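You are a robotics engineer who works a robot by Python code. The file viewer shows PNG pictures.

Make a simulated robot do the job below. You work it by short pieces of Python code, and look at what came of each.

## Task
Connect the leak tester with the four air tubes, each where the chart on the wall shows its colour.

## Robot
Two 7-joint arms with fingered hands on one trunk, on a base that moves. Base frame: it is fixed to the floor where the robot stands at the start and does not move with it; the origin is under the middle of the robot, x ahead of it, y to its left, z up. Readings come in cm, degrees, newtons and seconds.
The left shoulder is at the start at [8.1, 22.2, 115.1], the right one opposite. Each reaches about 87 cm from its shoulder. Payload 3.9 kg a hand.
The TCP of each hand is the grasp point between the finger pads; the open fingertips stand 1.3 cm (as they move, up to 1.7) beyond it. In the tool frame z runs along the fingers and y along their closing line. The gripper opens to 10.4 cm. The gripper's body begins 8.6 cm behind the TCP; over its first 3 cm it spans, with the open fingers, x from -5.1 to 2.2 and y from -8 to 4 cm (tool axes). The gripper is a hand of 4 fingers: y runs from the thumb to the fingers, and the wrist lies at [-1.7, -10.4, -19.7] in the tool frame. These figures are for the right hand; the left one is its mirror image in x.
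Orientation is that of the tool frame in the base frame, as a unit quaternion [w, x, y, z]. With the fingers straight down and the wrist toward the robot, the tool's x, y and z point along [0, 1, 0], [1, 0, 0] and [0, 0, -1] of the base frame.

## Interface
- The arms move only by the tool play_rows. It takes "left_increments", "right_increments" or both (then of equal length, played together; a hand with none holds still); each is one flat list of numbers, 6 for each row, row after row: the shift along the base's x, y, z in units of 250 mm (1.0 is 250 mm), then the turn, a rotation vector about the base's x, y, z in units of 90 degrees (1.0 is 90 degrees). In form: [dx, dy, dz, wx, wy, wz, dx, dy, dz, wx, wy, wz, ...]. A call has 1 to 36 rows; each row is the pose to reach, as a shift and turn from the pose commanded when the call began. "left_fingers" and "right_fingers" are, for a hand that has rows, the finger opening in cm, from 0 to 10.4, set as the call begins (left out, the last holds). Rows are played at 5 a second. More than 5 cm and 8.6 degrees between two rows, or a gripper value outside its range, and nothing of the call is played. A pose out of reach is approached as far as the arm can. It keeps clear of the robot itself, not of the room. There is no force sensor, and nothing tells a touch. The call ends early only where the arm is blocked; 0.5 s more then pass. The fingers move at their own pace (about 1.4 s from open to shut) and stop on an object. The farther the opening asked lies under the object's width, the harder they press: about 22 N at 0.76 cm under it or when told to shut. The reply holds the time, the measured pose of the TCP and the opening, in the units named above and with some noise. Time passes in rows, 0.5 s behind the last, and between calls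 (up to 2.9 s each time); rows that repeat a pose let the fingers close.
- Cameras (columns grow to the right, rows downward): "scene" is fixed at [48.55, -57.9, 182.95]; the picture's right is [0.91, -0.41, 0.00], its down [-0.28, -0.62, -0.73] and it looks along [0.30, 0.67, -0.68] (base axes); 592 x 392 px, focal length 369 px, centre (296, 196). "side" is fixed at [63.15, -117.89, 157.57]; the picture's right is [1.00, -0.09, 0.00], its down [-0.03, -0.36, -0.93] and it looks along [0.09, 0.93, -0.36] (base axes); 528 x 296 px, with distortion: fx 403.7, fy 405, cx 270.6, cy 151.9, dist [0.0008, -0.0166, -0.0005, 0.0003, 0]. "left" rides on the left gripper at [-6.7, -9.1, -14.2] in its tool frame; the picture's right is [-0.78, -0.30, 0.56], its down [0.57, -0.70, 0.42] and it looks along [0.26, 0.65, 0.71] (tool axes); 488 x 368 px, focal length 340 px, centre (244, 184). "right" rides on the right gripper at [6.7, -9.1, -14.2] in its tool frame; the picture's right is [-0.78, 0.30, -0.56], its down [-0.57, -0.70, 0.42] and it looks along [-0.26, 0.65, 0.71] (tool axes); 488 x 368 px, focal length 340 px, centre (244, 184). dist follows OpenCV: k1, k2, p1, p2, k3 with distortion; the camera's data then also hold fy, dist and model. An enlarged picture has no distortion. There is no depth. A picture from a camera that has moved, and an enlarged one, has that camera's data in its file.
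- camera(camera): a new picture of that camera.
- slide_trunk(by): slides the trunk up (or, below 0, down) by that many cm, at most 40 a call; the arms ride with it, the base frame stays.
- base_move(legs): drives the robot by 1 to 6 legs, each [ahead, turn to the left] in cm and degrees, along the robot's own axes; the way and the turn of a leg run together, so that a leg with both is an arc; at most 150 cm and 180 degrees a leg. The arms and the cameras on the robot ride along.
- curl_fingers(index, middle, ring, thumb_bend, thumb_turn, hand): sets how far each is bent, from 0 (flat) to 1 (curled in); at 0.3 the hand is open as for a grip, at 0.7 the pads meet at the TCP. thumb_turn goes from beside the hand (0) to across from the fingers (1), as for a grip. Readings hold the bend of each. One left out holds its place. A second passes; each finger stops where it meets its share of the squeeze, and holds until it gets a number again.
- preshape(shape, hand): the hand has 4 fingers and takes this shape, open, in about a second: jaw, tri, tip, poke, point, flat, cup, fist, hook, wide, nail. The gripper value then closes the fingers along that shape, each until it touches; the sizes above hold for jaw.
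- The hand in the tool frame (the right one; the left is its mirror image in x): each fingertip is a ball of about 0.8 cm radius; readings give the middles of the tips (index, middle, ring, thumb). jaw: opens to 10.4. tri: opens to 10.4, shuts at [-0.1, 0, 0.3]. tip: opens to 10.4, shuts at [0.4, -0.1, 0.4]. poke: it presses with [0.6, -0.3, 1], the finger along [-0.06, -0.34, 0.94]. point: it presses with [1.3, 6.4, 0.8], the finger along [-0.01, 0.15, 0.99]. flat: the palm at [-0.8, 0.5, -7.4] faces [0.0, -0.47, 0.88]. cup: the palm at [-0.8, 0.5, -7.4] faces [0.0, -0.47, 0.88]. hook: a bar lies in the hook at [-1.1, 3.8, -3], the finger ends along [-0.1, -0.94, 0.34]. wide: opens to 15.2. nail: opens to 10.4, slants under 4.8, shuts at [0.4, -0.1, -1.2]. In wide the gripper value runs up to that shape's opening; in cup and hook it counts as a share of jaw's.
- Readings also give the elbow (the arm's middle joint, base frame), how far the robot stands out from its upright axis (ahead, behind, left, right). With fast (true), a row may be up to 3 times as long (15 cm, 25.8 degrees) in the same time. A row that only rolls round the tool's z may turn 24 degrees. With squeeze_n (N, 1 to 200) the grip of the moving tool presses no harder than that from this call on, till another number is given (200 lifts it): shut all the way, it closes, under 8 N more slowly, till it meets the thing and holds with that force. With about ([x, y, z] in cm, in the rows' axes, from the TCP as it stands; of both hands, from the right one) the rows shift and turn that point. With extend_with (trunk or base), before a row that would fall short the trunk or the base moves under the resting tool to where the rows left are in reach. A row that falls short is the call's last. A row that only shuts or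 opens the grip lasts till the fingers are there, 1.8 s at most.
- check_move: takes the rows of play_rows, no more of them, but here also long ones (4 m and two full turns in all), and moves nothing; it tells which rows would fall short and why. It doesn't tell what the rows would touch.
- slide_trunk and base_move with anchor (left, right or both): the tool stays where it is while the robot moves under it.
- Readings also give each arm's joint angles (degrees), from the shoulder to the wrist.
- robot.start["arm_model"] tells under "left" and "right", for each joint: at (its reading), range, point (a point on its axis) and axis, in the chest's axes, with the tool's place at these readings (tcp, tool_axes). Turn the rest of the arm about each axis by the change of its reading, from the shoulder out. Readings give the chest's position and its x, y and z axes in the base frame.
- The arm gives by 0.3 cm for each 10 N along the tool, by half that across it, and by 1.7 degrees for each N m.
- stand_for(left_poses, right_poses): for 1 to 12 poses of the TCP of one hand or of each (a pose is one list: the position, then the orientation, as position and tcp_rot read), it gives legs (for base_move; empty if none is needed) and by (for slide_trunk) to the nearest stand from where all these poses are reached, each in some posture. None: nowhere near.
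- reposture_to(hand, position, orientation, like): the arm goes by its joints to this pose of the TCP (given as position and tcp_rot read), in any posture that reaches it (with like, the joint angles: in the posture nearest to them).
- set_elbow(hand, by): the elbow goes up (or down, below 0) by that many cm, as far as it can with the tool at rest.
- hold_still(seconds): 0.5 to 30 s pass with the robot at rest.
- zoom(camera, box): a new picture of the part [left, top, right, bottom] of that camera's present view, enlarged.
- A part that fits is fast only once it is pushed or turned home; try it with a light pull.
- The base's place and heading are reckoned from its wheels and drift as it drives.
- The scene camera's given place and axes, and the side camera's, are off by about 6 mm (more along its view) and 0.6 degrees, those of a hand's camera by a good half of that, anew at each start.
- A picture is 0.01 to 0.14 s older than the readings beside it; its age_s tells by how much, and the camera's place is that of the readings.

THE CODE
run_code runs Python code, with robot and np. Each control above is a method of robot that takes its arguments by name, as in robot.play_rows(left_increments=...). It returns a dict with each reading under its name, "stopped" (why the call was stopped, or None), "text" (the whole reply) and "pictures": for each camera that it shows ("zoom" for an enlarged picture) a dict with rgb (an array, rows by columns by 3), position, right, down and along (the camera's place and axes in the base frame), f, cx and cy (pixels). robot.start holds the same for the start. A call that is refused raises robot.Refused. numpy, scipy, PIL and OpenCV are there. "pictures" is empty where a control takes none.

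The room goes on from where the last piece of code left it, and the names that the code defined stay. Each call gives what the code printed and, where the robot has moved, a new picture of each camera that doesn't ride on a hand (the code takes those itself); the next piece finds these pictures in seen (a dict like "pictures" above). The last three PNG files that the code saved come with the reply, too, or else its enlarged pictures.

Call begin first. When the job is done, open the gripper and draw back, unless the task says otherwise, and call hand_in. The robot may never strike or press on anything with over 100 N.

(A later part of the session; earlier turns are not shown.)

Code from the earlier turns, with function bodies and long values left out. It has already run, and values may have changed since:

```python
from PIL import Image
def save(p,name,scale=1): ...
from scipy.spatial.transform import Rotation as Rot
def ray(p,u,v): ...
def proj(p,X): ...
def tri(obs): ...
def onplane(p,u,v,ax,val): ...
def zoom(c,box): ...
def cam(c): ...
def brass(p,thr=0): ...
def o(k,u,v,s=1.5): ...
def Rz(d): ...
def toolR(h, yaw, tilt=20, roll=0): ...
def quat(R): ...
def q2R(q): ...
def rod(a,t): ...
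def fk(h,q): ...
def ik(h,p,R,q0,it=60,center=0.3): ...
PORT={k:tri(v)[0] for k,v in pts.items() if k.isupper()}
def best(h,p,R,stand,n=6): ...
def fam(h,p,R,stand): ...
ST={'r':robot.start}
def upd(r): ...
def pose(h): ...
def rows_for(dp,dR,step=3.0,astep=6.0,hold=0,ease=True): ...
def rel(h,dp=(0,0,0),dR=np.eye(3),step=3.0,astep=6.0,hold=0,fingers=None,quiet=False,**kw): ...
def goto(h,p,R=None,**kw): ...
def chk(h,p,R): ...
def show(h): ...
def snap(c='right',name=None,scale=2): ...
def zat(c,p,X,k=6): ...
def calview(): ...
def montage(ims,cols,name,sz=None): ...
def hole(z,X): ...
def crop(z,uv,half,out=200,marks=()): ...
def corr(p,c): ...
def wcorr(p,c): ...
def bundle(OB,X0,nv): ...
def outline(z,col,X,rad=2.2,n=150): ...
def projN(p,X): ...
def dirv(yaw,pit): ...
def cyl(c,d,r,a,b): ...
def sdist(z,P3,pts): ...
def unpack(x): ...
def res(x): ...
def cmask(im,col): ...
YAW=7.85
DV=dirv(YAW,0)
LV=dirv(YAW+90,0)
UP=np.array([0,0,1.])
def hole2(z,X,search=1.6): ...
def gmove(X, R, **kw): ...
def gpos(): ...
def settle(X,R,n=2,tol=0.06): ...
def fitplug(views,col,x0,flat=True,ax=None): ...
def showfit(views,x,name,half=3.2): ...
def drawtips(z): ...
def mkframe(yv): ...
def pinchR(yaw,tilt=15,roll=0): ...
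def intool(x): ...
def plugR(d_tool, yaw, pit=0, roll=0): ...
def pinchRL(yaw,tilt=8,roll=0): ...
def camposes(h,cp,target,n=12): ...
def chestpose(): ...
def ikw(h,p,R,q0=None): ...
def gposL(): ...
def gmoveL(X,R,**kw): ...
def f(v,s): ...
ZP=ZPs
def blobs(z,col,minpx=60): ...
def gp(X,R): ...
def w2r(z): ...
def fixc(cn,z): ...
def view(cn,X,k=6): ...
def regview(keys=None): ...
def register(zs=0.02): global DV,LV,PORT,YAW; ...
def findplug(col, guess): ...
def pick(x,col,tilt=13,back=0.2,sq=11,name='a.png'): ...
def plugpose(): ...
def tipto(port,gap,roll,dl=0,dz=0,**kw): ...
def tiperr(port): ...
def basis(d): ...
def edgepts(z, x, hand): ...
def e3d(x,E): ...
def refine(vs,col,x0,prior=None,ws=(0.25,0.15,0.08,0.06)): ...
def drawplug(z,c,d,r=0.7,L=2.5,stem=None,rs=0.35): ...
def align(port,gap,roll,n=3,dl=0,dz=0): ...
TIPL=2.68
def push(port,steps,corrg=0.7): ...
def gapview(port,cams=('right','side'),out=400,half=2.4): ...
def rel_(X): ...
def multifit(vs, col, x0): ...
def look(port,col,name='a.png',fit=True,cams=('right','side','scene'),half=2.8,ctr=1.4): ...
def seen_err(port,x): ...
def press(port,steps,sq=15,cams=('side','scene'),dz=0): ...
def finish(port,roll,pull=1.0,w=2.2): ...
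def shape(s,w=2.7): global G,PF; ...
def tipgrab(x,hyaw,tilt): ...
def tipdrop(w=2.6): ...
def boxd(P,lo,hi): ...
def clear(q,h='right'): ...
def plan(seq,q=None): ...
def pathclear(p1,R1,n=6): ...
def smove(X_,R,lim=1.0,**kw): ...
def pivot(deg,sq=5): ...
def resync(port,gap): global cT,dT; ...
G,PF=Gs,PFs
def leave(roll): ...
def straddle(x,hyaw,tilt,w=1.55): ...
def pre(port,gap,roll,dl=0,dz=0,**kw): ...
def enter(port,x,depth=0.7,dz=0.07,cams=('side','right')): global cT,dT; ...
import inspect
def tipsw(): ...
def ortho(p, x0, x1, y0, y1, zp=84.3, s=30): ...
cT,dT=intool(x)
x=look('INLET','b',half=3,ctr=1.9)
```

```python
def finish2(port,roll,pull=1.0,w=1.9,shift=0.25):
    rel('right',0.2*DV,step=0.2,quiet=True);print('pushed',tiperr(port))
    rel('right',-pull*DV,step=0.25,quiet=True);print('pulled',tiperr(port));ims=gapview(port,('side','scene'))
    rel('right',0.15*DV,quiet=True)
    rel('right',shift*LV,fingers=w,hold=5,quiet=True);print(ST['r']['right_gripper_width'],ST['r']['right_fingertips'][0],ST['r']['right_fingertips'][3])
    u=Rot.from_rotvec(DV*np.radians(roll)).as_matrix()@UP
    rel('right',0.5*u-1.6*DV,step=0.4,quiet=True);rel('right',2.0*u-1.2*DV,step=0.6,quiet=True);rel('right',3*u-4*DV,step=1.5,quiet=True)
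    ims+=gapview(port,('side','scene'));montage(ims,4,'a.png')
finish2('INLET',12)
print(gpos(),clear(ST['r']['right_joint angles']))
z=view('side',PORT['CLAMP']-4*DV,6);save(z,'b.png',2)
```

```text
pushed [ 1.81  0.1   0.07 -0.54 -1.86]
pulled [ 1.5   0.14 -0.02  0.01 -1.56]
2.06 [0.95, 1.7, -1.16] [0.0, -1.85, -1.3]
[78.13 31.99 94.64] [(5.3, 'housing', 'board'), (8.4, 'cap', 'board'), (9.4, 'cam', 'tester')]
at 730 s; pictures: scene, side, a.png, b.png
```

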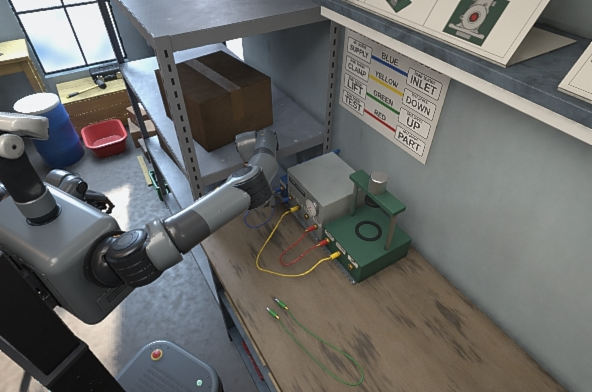

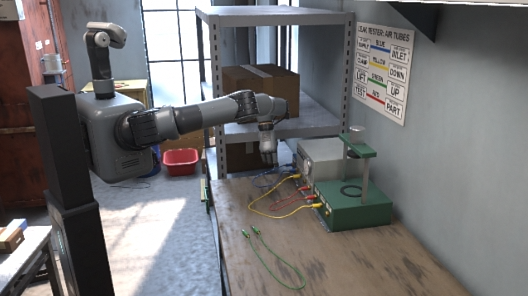

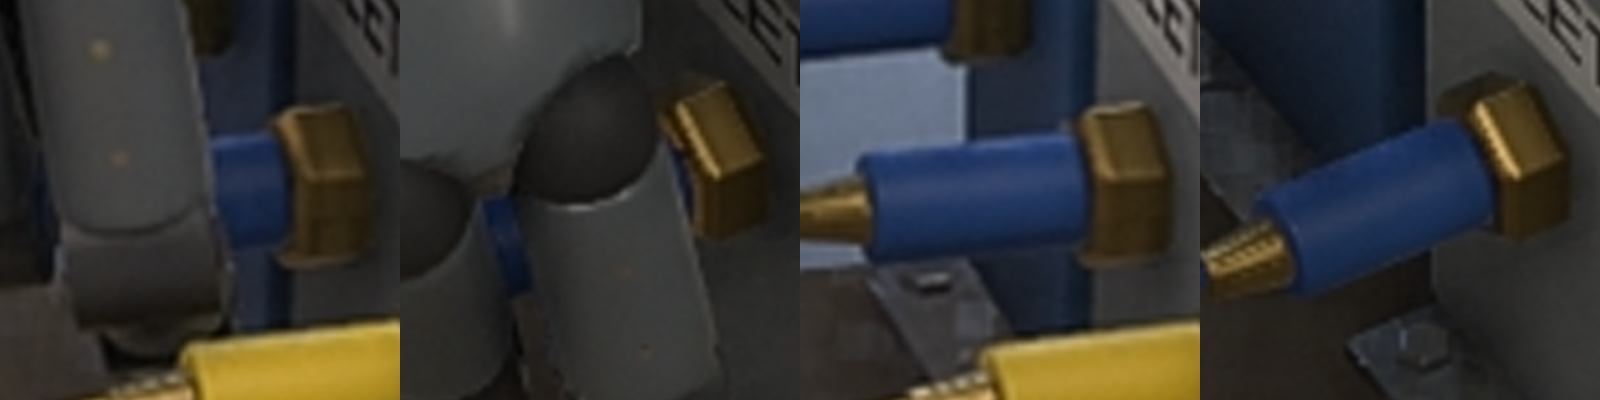

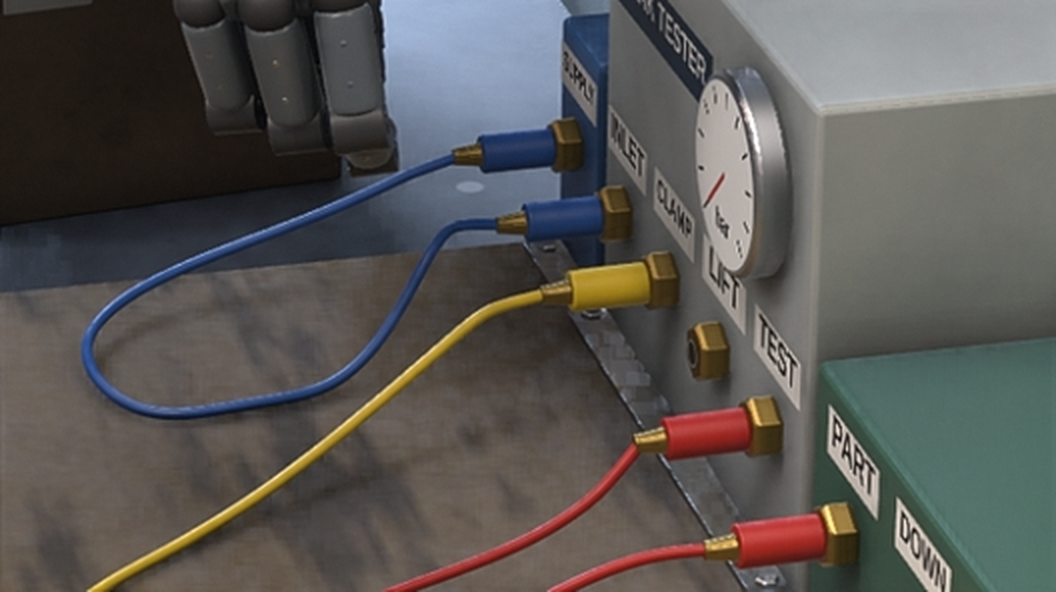

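```python
print([j['range'] for j in robot.start['arm_model']['right']['joints']] if 'joints' in robot.start['arm_model']['right'] else robot.start['arm_model']['right'].keys())
q=plan([([76,22,96],pinchR(20,13)),([74,10,95],pinchR(50,13)),([70,0,92],pinchR(80,13)),([68,-3.5,90],pinchR(100,13)),([68,-3.5,85],pinchR(112,13)),([64.7,-5.3,85],pinchR(112,13))])
print()
for yw in (30,60,80):
    plan([([74,10,95],pinchR(50,13)),([74,-3,85],pinchR(yw,13)),([66,-4,85],pinchR(yw,13))])
print()
for port in ('LIFT','UP'):
    Rr=plugR(dT,YAW,0,8)
    for gap in (2.6,-2):
        Xt=PORT[port]-gap*DV;plan([(Xt-Rr@(cT+TIPL*dT)+Rr@G,Rr)])
```

```text
dict_keys(['at', 'range', 'point', 'axis', 'slides', 'tcp', 'tool_axes'])
[76 22 96] err 0.0 margin 18 [ 100.   60. -110.   90.  -89.   97.   -9.] [(7.8, 'housing', 'post'), (9.0, 'cap', 'post'), (11.5, 'housing', 'board')]
[74 10 95] err 0.0 margin 19 [  80.   95.  -90.  124. -117.   91.  -34.] [(17.6, 'cam', 'gauge'), (18.7, 'cam', 'tester'), (19.8, 'housing', 'post')]
[70  0 92] err 0.0 margin 2 [  35.  130.  -63.  141. -130.   49.  -54.] [(17.4, 'housing', 'table'), (21.6, 'cam', 'table'), (22.1, 'cap', 'table')]
[68.  -3.5 90. ] err 0.0 margin 3 [  53.  139.  -94.  140. -138.   25.  -80.] [(15.4, 'housing', 'table'), (19.6, 'cam', 'table'), (20.1, 'cap', 'table')]
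[68.  -3.5 85. ] err 0.0 margin 12 [  70.  133. -117.  132. -145.   17.  -91.] [(10.4, 'housing', 'table'), (14.6, 'cam', 'table'), (15.1, 'cap', 'table')]
[64.7 -5.3 85. ] err 0.0 margin 5 [  73.  141. -124.  135. -144.   15. -101.] [(10.4, 'housing', 'table'), (14.8, 'cam', 'table'), (15.3, 'cap', 'table')]

[74 10 95] err 0.0 margin 19 [  80.   95.  -90.  124. -117.   91.  -34.] [(17.6, 'cam', 'gauge'), (18.7, 'cam', 'tester'), (19.8, 'housing', 'post')]
[74 -3 85] err 0.0 margin 24 [  48.  102.  -78.  120. -123.   82.  -21.] [(10.4, 'housing', 'table'), (14.6, 'cam', 'table'), (15.0, 'cam', 'gauge')]
[66 -4 85] err 0.0 margin 9 [  30.  106.  -64.  134. -126.   85.  -10.] [(10.4, 'housing', 'table'), (14.6, 'cam', 'table'), (15.1, 'cap', 'table')]
[74 10 95] err 0.0 margin 19 [  80.   95.  -90.  124. -117.   91.  -34.] [(17.6, 'cam', 'gauge'), (18.7, 'cam', 'tester'), (19.8, 'housing', 'post')]
[74 -3 85] err 0.0 margin 16 [  29.  112.  -63.  128. -135.   62.  -39.] [(10.4, 'housing', 'table'), (14.6, 'cam', 'table'), (15.1, 'cap', 'table')]
[66 -4 85] err 0.0 margin 3 [  -6.  119.  -34.  141. -140.   64.  -23.] [(10.4, 'housing', 'table'), (14.6, 'cam', 'table'), (15.2, 'cap', 'table')]
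[74 10 95] err 0.0 margin 19 [  80.   95.  -90.  124. -117.   91.  -34.] [(17.6, 'cam', 'gauge'), (18.7, 'cam', 'tester'), (19.8, 'housing', 'post')]
[74 -3 85] err 0.0 margin 15 [  27.  118.  -66.  129. -142.   44.  -50.] [(10.4, 'housing', 'table'), (14.6, 'cam', 'table'), (15.1, 'cap', 'table')]
[66 -4 85] err 0.0 margin 0 [   7.  125.  -52.  144. -154.   49.  -30.] [(10.4, 'housing', 'table'), (14.6, 'cam', 'table'), (15.4, 'cap', 'table')]

[82.3 22.2 89.2] err 0.0 margin 24 [  86.   56. -102.   71.  -90.   90.   -7.] [(3.4, 'cam', 'tester'), (6.1, 'cam', 'gauge'), (6.4, 'housing', 'tester')]
[86.8 22.9 89.2] err 0.0 margin 24 [  84.   52. -101.   57.  -90.   91.  -16.] [(2.0, 'housing', 'tester'), (3.1, 'cam', 'tester'), (4.0, 'housing', 'gauge')]
[85.8 -2.9 89.2] err 0.0 margin 31 [  64.   94.  -85.   90. -102.   83.  -24.] [(7.0, 'cam', 'presstop'), (9.5, 'cap', 'presstop'), (9.6, 'fore', 'presstop')]
[90.4 -2.2 89.2] err 0.0 margin 32 [  67.   88.  -88.   77. -101.   83.  -30.] [(2.4, 'cam', 'presstop'), (5.5, 'cap', 'presstop'), (5.5, 'fore', 'presstop')]
at 730 s; pictures: none, as the robot has not moved
```

```python
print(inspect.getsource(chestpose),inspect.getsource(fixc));print({k:v for k,v in ST['r'].items() if k not in('text','pictures')})
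print(robot.start['arm_model']['right']['range'])
c0,B0=chestpose()
def evalstand(back,turn,dz=0,verbose=False):
    b=np.array([17.3,11.5,0]);h=np.radians(37);b2=b-back*np.array([np.cos(h),np.sin(h),0]);Rt=Rz(turn)
    c=b2+Rt@(c0-b)+[0,0,dz];B=Rt@B0
    q=np.array(ST['r']['right_joint angles']);out=[]
    Rr=plugR(dT,YAW,0,8)
    def ins(port,gap): return (PORT[port]-gap*DV-Rr@(cT+TIPL*dT)+Rr@G,Rr)
    seq=[([74,15,96],pinchR(20,13)),([74,5,95],pinchR(50,13)),([70,0,92],pinchR(80,13)),([68,-3.5,90],pinchR(100,13)),([68,-3.5,85],pinchR(112,13)),([64.7,-5.3,85],pinchR(112,13)),([74,-2,85],pinchR(80,13)),([72,5,95],pinchR(45,13)),ins('UP',2.6),ins('UP',-2),([76,10,95],pinchR(10,13)),ins('LIFT',2.6),ins('LIFT',-2)]
    for X_,R in seq:
        q,e,m,pp=ik('right',B.T@(np.array(X_,float)-R@G-c),B.T@R,q,60);out.append((round(e,1),int(m),int(q[5])))
        if verbose: print(np.round(X_),q.round(),e,m)
    return out
for back,turn in ((0,-20),(8,0),(15,0),(10,-15),(10,-30),(15,-15),(15,-30)):
    o=evalstand(back,turn);print(back,turn,'maxerr',max(t[0] for t in o),[t[1] for t in o],[t[2] for t in o])
```

```text
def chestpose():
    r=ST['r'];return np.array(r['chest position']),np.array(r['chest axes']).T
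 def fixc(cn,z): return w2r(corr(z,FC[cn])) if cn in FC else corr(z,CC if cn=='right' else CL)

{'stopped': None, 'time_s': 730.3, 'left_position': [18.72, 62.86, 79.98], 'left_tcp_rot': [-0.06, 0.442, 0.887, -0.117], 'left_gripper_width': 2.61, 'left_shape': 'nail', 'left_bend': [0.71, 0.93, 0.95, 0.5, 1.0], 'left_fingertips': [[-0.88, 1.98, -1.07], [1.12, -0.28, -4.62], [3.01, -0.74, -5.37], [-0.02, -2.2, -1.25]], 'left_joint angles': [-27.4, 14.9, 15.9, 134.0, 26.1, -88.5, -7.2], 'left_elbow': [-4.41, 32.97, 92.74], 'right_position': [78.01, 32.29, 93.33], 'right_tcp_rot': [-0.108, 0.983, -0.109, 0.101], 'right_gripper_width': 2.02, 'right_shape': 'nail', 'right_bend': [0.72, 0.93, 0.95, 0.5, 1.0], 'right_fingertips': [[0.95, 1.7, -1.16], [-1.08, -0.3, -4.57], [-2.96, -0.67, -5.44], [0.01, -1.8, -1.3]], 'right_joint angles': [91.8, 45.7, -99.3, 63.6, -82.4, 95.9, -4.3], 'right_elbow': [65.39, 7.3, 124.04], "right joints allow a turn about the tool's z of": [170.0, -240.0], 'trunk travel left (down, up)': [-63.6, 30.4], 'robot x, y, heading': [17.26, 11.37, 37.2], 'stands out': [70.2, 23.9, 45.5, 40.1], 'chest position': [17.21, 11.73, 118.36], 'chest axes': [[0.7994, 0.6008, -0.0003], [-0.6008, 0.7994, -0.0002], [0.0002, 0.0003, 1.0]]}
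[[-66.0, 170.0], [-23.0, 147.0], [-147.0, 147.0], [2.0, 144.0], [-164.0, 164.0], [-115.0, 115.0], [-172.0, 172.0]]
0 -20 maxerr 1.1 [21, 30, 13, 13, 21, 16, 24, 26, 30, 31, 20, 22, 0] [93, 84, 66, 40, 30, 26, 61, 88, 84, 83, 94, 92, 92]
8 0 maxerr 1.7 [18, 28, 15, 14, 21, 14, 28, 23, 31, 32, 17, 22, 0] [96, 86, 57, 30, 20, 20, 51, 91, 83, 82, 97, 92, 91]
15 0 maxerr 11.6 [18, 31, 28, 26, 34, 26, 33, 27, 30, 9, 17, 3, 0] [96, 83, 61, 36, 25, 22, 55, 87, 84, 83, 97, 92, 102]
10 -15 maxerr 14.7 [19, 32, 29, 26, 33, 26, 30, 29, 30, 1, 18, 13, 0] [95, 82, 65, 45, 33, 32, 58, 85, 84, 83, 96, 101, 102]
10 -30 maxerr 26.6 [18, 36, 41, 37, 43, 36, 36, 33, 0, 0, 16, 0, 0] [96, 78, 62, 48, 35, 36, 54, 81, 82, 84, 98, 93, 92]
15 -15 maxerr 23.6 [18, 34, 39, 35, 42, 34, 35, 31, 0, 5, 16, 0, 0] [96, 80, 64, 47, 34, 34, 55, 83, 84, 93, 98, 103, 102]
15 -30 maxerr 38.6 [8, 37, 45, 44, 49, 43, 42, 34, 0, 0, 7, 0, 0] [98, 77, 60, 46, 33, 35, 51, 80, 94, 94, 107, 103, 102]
at 730 s; pictures: none, as the robot has not moved
```

```python
seq=[([74,22,97],pinchR(0,13)),([70,10,96],pinchR(-30,10)),([67,-2,91],pinchR(-68,8)),([68,-3.5,85.3],pinchR(-68,8)),([74,-2,85.3],pinchR(-120,8))]
plan(seq)
for X_,R_ in seq[:3]: smove(X_,R_,step=2)
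shape('tip',2.0)
p=fixc('right',cam('right'));Image.fromarray(ortho(p,55,80,-25,10,s=25)).save('b.png')
z=view('side',[72,-12,84.5],3);Image.fromarray(ortho(z,52,95,-35,15,s=18)).save('c.png')
```

```text
[74 22 97] err 0.0 margin 14 [ 101.   57. -112.   84.  -76.  101.    5.] [(8.5, 'housing', 'post'), (9.4, 'cap', 'post'), (10.9, 'housing', 'board')]
[70 10 96] err 0.0 margin 12 [  90.   80. -105.   98.  -71.  102.   26.] [(11.9, 'cap', 'gauge'), (11.9, 'fore', 'gauge'), (12.4, 'cam', 'gauge')]
[67 -2 91] err 0.0 margin 22 [ 53. 102. -82. 102. -63.  92.  39.] [(14.7, 'fore', 'press'), (14.7, 'housing', 'gauge'), (14.8, 'cap', 'press')]
[68.  -3.5 85.3] err 0.0 margin 27 [ 45.  96. -80.  95. -66.  88.  35.] [(10.6, 'cap', 'press'), (10.6, 'fore', 'press'), (10.9, 'housing', 'table')]
[74.  -2.  85.3] err 0.0 margin 38 [ 33.  96. -71.  80. -40.  76.  59.] [(8.1, 'housing', 'press'), (9.0, 'cap', 'press'), (9.0, 'fore', 'press')]
at [74.02 22.06 97.05] path (6.3, 'housing', 'board') 13 now (8.2, 'housing', 'post') [96.1, 58.0, -104.4, 83.9, -80.9, 104.7, 6.1]
at [70.01  9.82 95.69] path (9.7, 'housing', 'post') 12 now (11.7, 'cap', 'gauge') [90.0, 80.0, -105.4, 97.9, -70.6, 102.0, 25.8]
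at [66.9  -1.89 91.19] path (10.4, 'cap', 'gauge') 14 now (14.9, 'housing', 'gauge') [79.8, 101.8, -111.2, 102.3, -61.4, 88.9, 37.0]
tip 1.81 [0.79, 1.69, 0.36] [0.02, -1.89, 0.3]
at 740 s; pictures: scene, side, b.png, c.png
```

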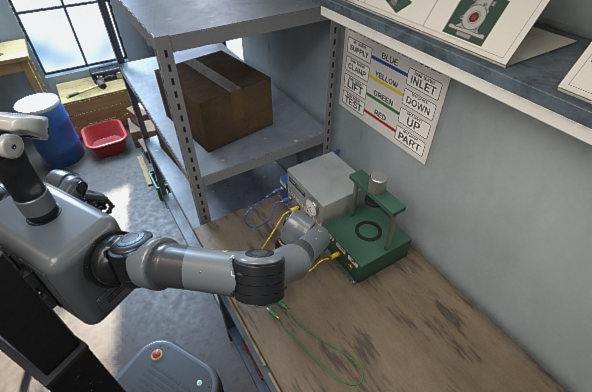

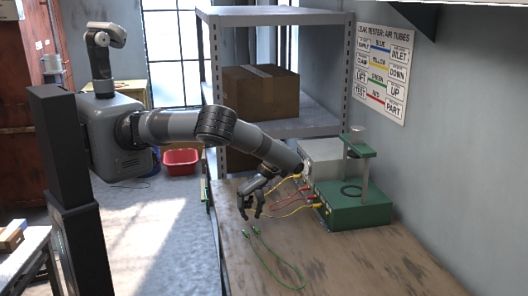

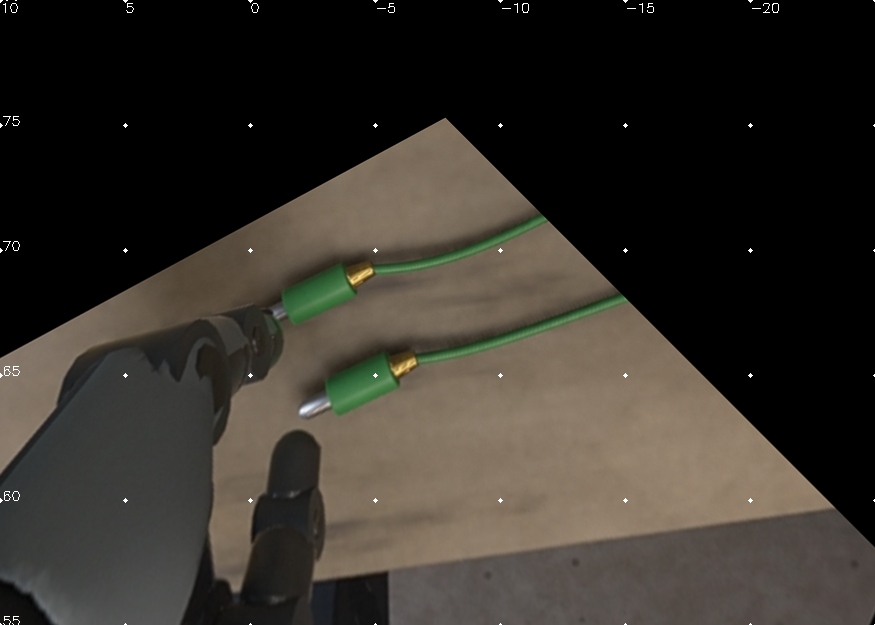

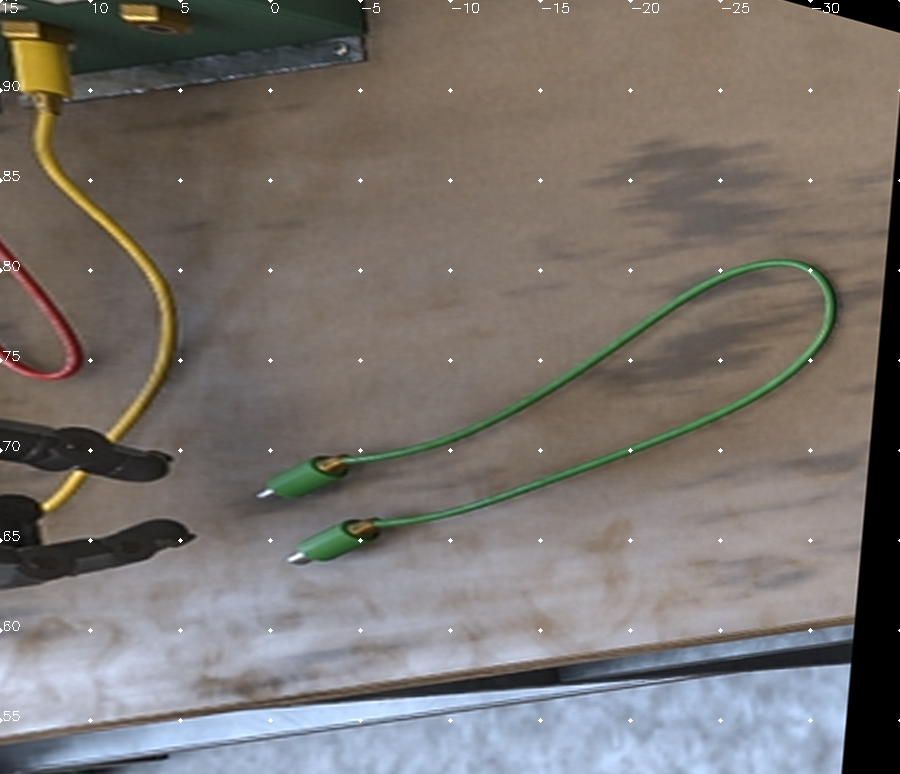

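```python
p=fixc('right',cam('right'))
def ray_plane(p,X0):
    return X0
z=view('right',[67.5,-3.5,ZP],3)
g1=fitplug([z],'g',np.array([68.4,-2.8,ZP,114,0.]));g2=fitplug([z],'g',np.array([64.85,-4.6,ZP,113,0.]));print(g1,g2)
im=drawplug(z,g1[:3],dirv(*g1[3:]));zz=dict(z);zz['rgb']=im;im=drawplug(zz,g2[:3],dirv(*g2[3:]));Image.fromarray(im).resize((976,736)).save('a.png')
```

```text
[ 68.46  -2.83  84.82 114.25   0.01] [ 64.98  -4.5   84.82 114.68   0.01]
at 740 s; pictures: a.png
```

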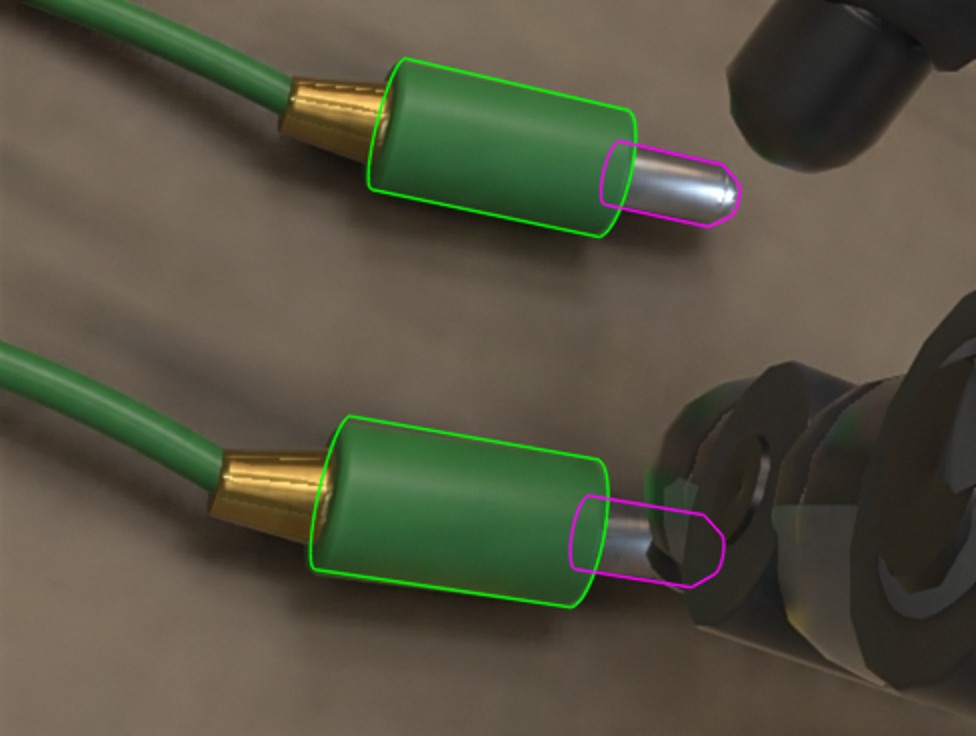

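```python
def cage(x,hyaw,tilt=8,zc=85.3,w=1.35):
    R=pinchR(hyaw,tilt);Xg=np.array([x[0],x[1],zc])
    smove(Xg+[0,0,1.8],R,step=1,hold=1);gmove(Xg+[0,0,1.4],R,step=1,hold=1,quiet=True)
    rel('right',Xg+[0,0,0.5]-gpos(),step=0.5,quiet=True,hold=1);rel('right',Xg-gpos(),quiet=True,hold=1);print('down',gpos()-Xg)
    r=rel('right',fingers=w,hold=5,squeeze_n=3,quiet=True);print(r['right_gripper_width'],tipsw()[[0,3]].tolist())
    return view('right',gpos(),3)
rel('right',fingers=2.1,hold=3,quiet=True)
vs=[cage(g1,-66)]
for X_,yw in (([70.5,-2.2,85.3],-80),([72.6,-2.1,85.3],-98)):
    gmove(X_,pinchR(yw,8),step=0.4,astep=3,quiet=True);vs.append(view('right',gpos(),3));print(gpos(),ST['r']['right_gripper_width'])
montage([v['rgb'] for v in vs],3,'a.png')
z=view('side',gpos(),6);save(z,'b.png',2)
```

```text
at [68.4  -2.81 87.04] path (12.6, 'cap', 'press') 24 now (12.6, 'fore', 'press') [77.2, 98.3, -111.9, 97.4, -61.4, 87.0, 33.3]
down [0.02 0.1  0.11]
1.29 [[67.12, -3.26, 85.35], [69.73, -2.12, 85.49]]
[70.49 -2.27 85.25] 1.29
[72.74 -1.94 85.16] 1.29
at 749 s; pictures: scene, side, a.png, b.png
```

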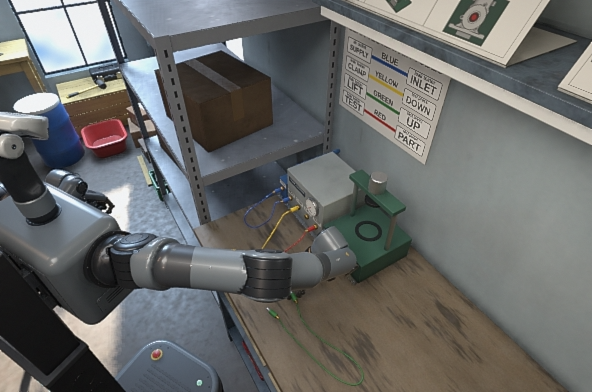

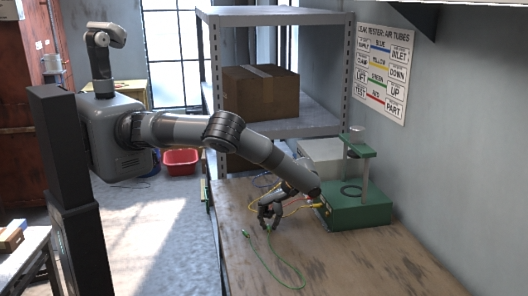

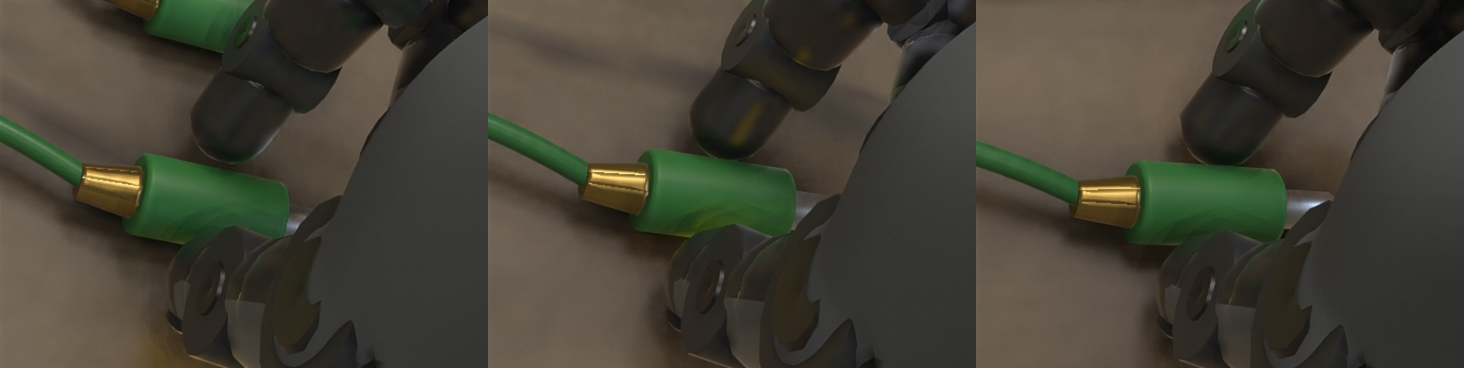

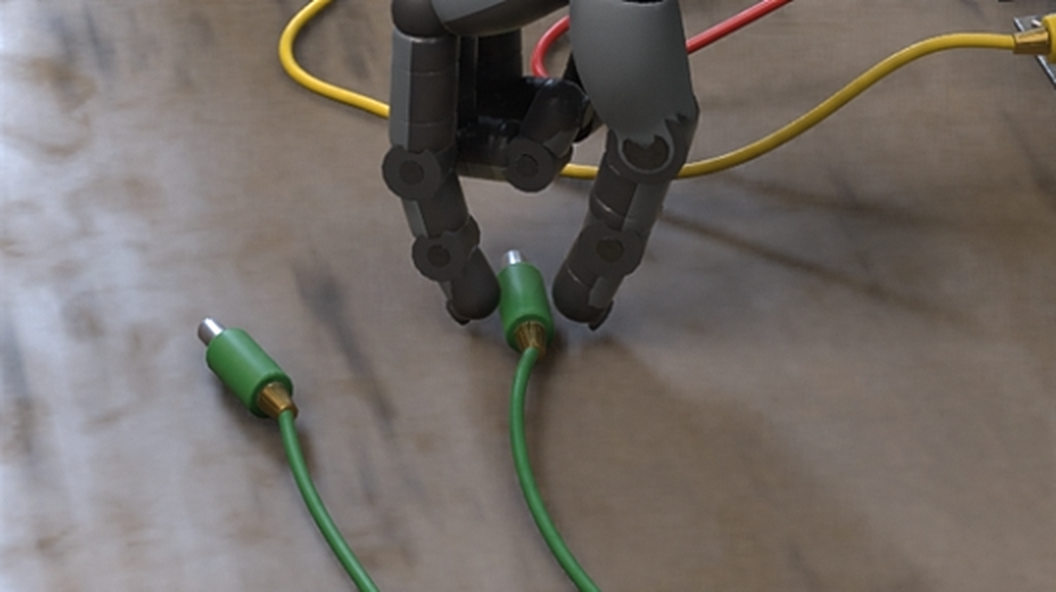

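```python
rel('right',fingers=1.0,hold=5,squeeze_n=3,quiet=True);vs=[view('right',gpos(),3)]
for X_,yw in (([74.2,-2.1,85.3],-112),([75.6,-2.4,85.3],-126)):
    smove(X_,pinchR(yw,8),step=0.4,astep=3);vs.append(view('right',gpos(),3));print(ST['r']['right_gripper_width'])
rel('right',fingers=2.4,hold=4,quiet=True);rel('right',[0,0,4.5],step=1,quiet=True)
montage([v['rgb'] for v in vs],3,'a.png')
z=view('side',[72,-6,84.5],5);Image.fromarray(ortho(z,56,90,-20,10,s=25)).save('c.png')
x,z=findplug('g',[75.5,-2.5,62]);print(x);showfit([z],x,'b.png')
```

```text
at [74.1  -2.1  85.38] path (8.4, 'housing', 'press') 34 now (8.6, 'housing', 'press') [70.7, 96.3, -114.2, 81.5, -34.8, 76.0, 50.4]
1.19
at [75.59 -2.58 85.35] path (8.0, 'housing', 'press') 38 now (8.1, 'housing', 'press') [68.3, 97.7, -113.9, 80.1, -28.1, 71.7, 56.2]
1.12
[75.64 -2.4  84.82 71.54  0.  ]
at 757 s; pictures: scene, side, a.png, c.png, b.png
```

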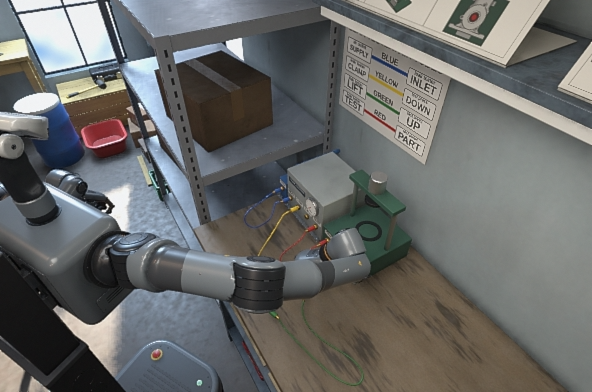

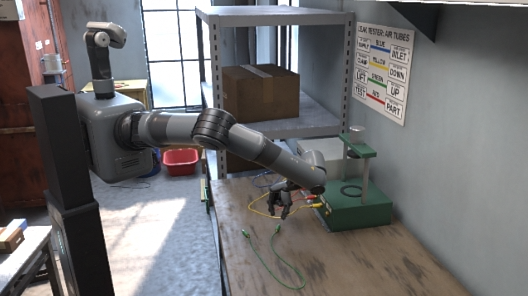

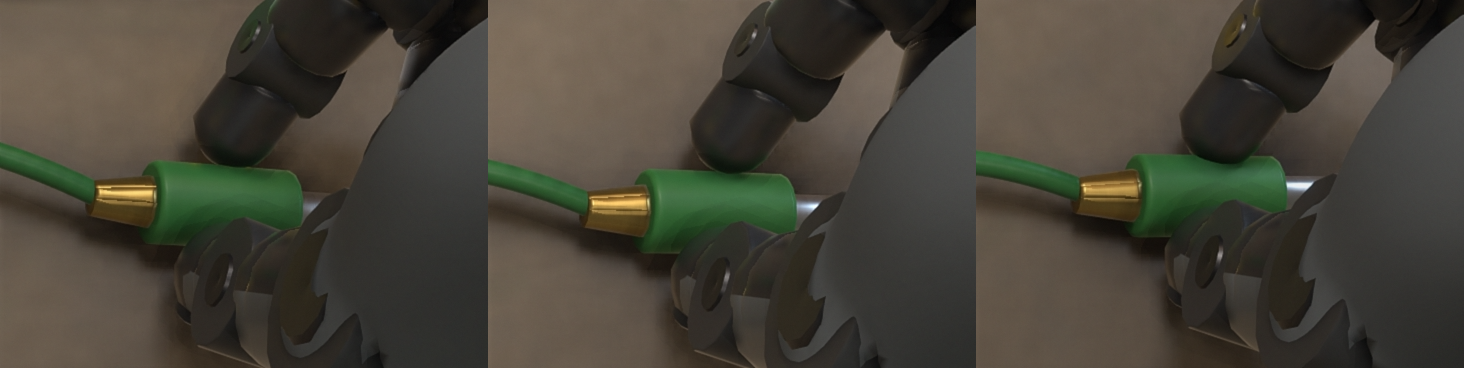

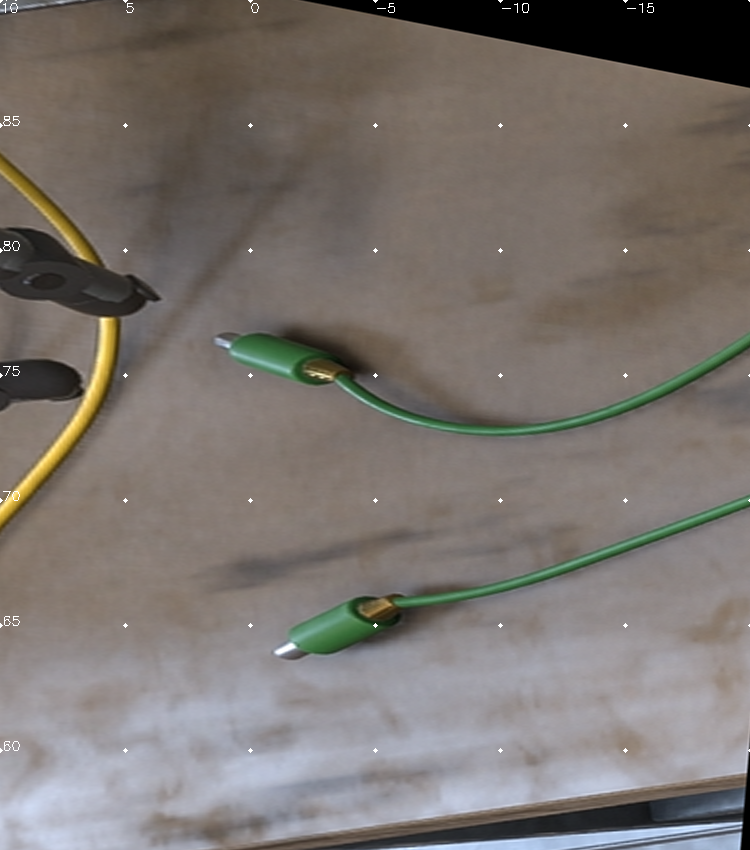

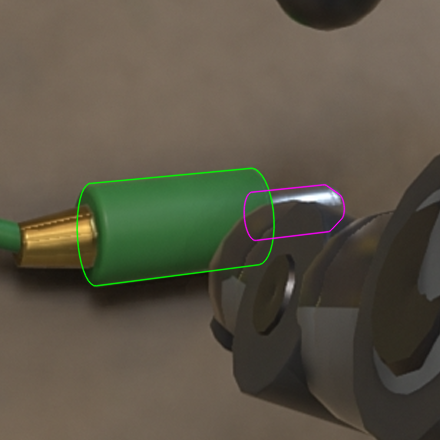

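```python
seq=[([74,-1,93],pinchR(-80,10)),([75,0,93],pinchR(-30,13)),([76,0,92],pinchR(20,13)),([75.3,-3.5,90],pinchR(70,13))]
plan(seq+[([75.5,-2.8,85],pinchR(72,13))])
smove(*seq[0],step=2)
shape('nail',2.6)
for X_,R_ in seq[1:]: smove(X_,R_,step=2)
rel('right',hold=2,quiet=True)
x,z=findplug('g',[75.6,-2.4,71]);print(x);showfit([z],x,'b.png')
```

```text
[74 -1 93] err 0.0 margin 16 [ 64.  96. -88.  85. -57.  98.  43.] [(8.4, 'fore', 'presstop'), (8.5, 'cap', 'presstop'), (9.4, 'housing', 'presstop')]
[75  0 93] err 0.0 margin 12 [ 80.  92. -98.  97. -82. 103.  15.] [(11.7, 'cap', 'presstop'), (11.8, 'fore', 'presstop'), (12.1, 'fore', 'tester')]
[76  0 92] err 0.0 margin 20 [  67.  102.  -83.  117. -109.   95.  -20.] [(13.4, 'cam', 'gauge'), (13.9, 'cam', 'tester'), (17.5, 'fore', 'gauge')]
[75.3 -3.5 90. ] err 0.0 margin 13 [  33.  127.  -63.  130. -124.   49.  -55.] [(17.0, 'housing', 'table'), (21.3, 'cam', 'table'), (21.7, 'cam', 'gauge')]
[75.5 -2.8 85. ] err 0.0 margin 17 [  13.  119.  -49.  126. -133.   49.  -48.] [(12.0, 'housing', 'table'), (16.3, 'cam', 'table'), (16.7, 'cap', 'table')]
at [73.98 -0.96 92.73] path (8.4, 'fore', 'presstop') 16 now (8.6, 'fore', 'presstop') [81.8, 95.3, -109.5, 85.1, -53.5, 95.1, 41.2]
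nail 2.62 [0.88, 2.06, -1.16] [0.15, -2.08, -1.3]
at [75.09  0.11 93.02] path (8.5, 'cap', 'presstop') 13 now (10.9, 'fore', 'tester') [87.5, 90.2, -110.1, 95.3, -80.4, 98.8, 13.8]
at [75.94 -0.05 92.08] path (11.3, 'fore', 'gauge') 15 now (12.3, 'cam', 'gauge') [88.8, 100.0, -109.0, 115.0, -108.4, 90.3, -18.6]
at [75.3  -3.46 90.08] path (13.4, 'cam', 'gauge') 14 now (15.4, 'housing', 'table') [84.5, 125.5, -113.1, 130.2, -133.3, 57.7, -61.9]
[75.46 -2.31 84.82 72.31 -0.  ]
at 770 s; pictures: scene, side, b.png
```

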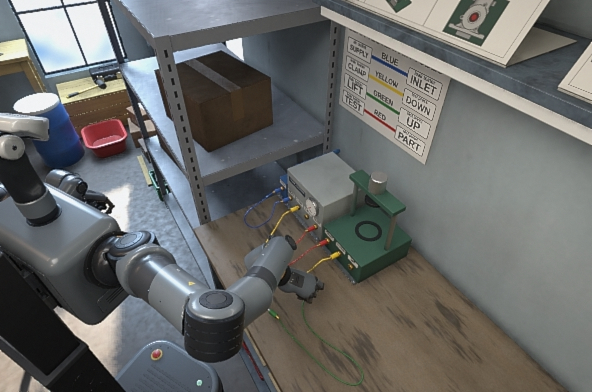

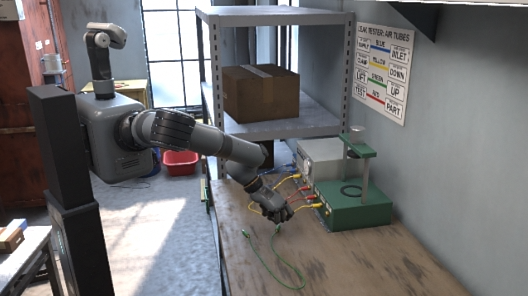

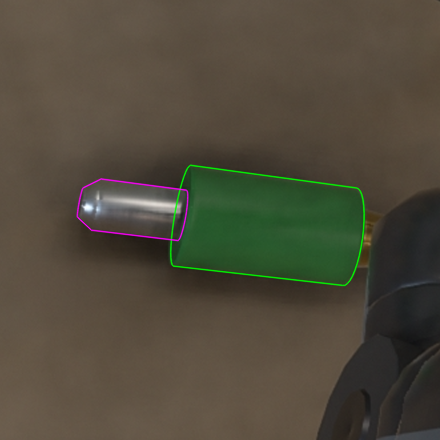

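```python
def pick2(x,col,back=0.45):
    global cT,dT
    xx=pick(x,col,back=back,name='a.png')
    x0=np.r_[gpos()+0.45*dirv(x[3],0)+0.25*dirv(x[3]+90,0)-[0,0,0.15],x[3]+3,0]; z=view('right',gpos()+0.8*dirv(x[3],0),3); xr=refine([z],col,x0,prior=(x0,np.array([0.2,0.2,0.1,5,3]))); cT,dT=intool(xr);print(xr,cT,dT)
    showfit([z],xr,'b.png')
    z=view('side',gpos(),6);save(z,'c.png',2)
xg=x.copy();pick2(xg,'g')
```

```text
pick [-0.05  0.2   1.19]
down [ 0.02  0.07 -0.02]
held [75.41 -2.36 85.95 75.58  0.19] (array([ 0.75, -0.27, -0.85]), array([ 0.92, -0.32,  0.22])) 0.9 [0.82, 1.02, -1.21] [-0.02, -1.45, -1.46]
[75.34 -2.28 86.11 76.12  1.23] [ 0.82 -0.37 -0.99] [ 0.92 -0.33  0.2 ]
at 778 s; pictures: scene, side, a.png, b.png, c.png
```

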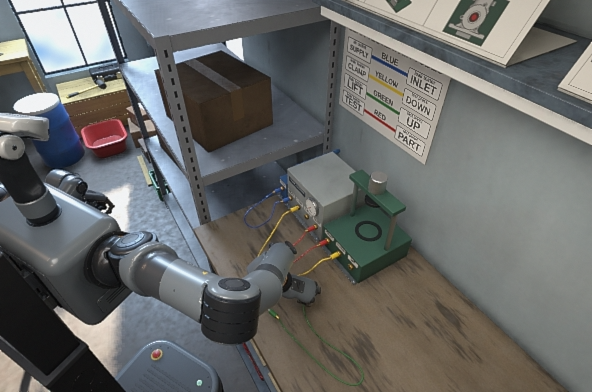

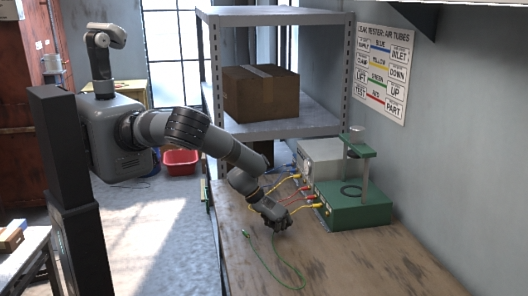

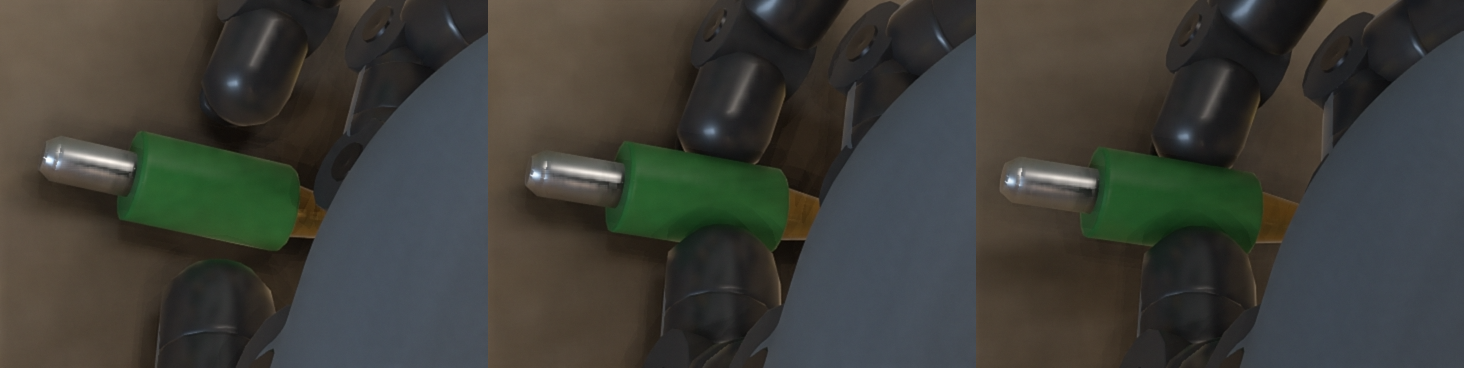

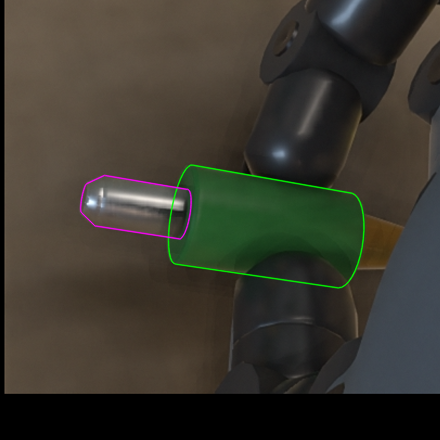

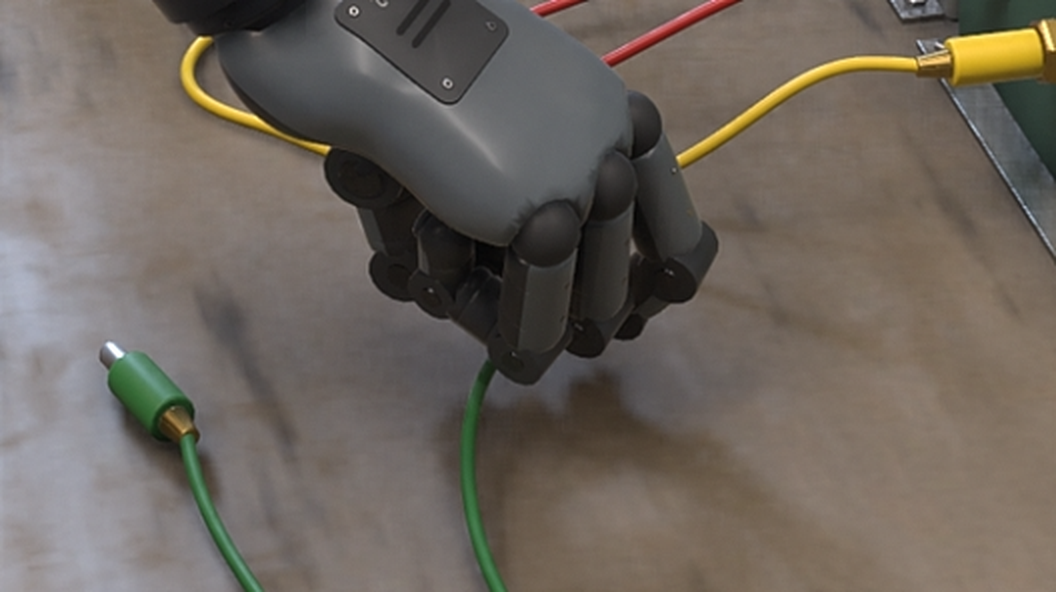

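```python
for roll in (6,10,14):
    Rr=plugR(dT,YAW,0,roll);Xt=PORT['UP']+2*DV;plan([(Xt-Rr@(cT+TIPL*dT)+Rr@G,Rr)])
smove([76.5,-2.8,89.5],pinchR(60,13),step=0.8,astep=4)
smove([81,-3.2,91],plugR(dT,YAW+10,0,8),step=1.0,astep=4)
pre('UP',2.6,10,step=0.8,astep=3,hold=1)
x=look('UP','g',half=4,ctr=2.6)
```

```text
[90.3 -2.1 89.3] err 0.0 margin 28 [ 70.  85. -92.  73. -99.  86. -33.] [(1.3, 'cam', 'presstop'), (4.2, 'cap', 'presstop'), (4.2, 'fore', 'presstop')]
[90.3 -2.2 89.3] err 0.0 margin 30 [ 68.  87. -89.  73. -97.  84. -35.] [(1.3, 'cam', 'presstop'), (4.4, 'cap', 'presstop'), (4.4, 'fore', 'presstop')]
[90.3 -2.2 89.3] err 0.0 margin 33 [ 66.  88. -86.  74. -94.  82. -37.] [(1.3, 'cam', 'presstop'), (4.6, 'cap', 'presstop'), (4.6, 'fore', 'presstop')]
at [76.5  -2.76 89.42] path (12.2, 'housing', 'table') 16 now (15.0, 'housing', 'table') [83.5, 117.9, -111.0, 126.5, -130.5, 64.9, -51.4]
at [80.95 -3.09 91.04] path (11.7, 'cam', 'presstop') 20 now (11.7, 'cam', 'presstop') [90.6, 101.6, -114.2, 102.2, -101.2, 81.0, -29.2]
at [86.01 -2.91 89.18] path (5.9, 'cam', 'presstop') 31 now (5.8, 'cam', 'presstop') [86.0, 92.4, -113.2, 85.6, -92.1, 78.3, -28.6]
ray shift 0.019999999999999796
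seen tip [-2.49 -0.07 -0.07 -0.48 -2.74] model [-2.4  -0.13 -0.08  0.16  0.09] in tool (array([ 0.73, -0.46, -1.13]), array([ 0.92, -0.31,  0.25]))
at 784 s; pictures: scene, side, a.png
```

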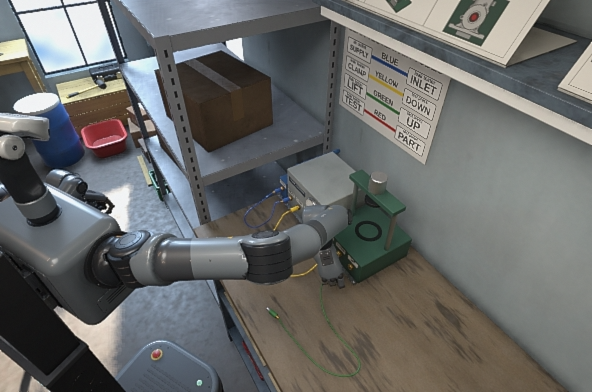

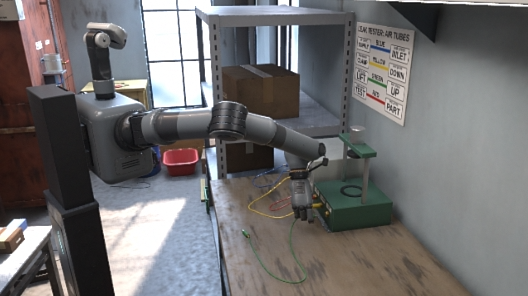

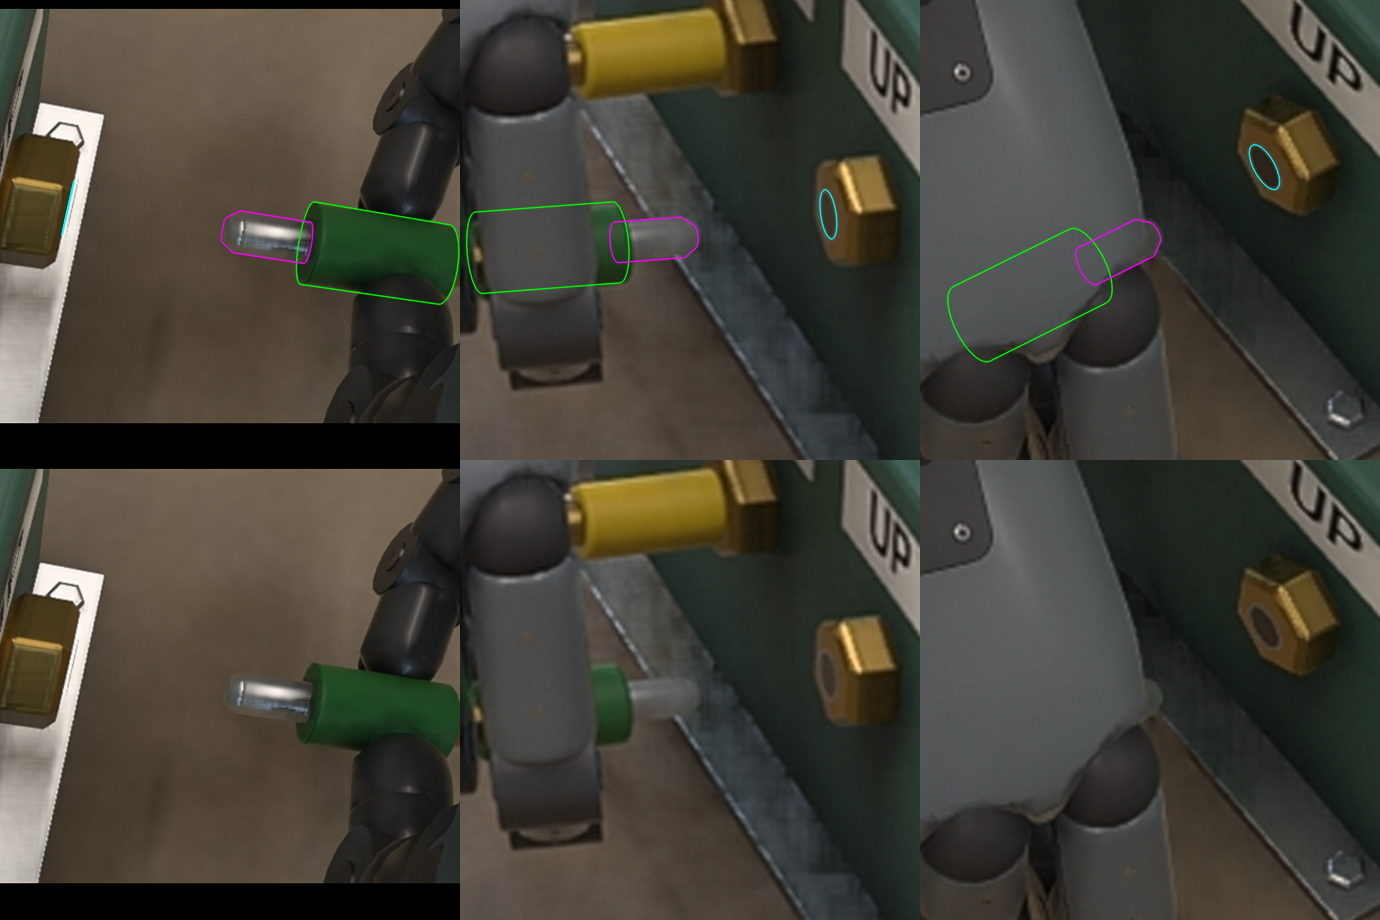

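```python
cT,dT=intool(x)
align('UP',1.1,10)
print(clear(ST['r']['right_joint angles']))
x=look('UP','g',half=3,ctr=1.9)
```

```text
tip [-1.24  0.13  0.05 -0.02  0.3 ]
[(5.5, 'cam', 'presstop'), (8.2, 'cap', 'presstop'), (8.2, 'fore', 'presstop')]
ray shift 0.05999999999999972
seen tip [-1.18  0.12  0.04  0.59  2.01] model [-1.24  0.13  0.05 -0.02  0.3 ] in tool (array([ 0.78, -0.42, -1.03]), array([ 0.92, -0.33,  0.22]))
at 786 s; pictures: scene, side, a.png
```

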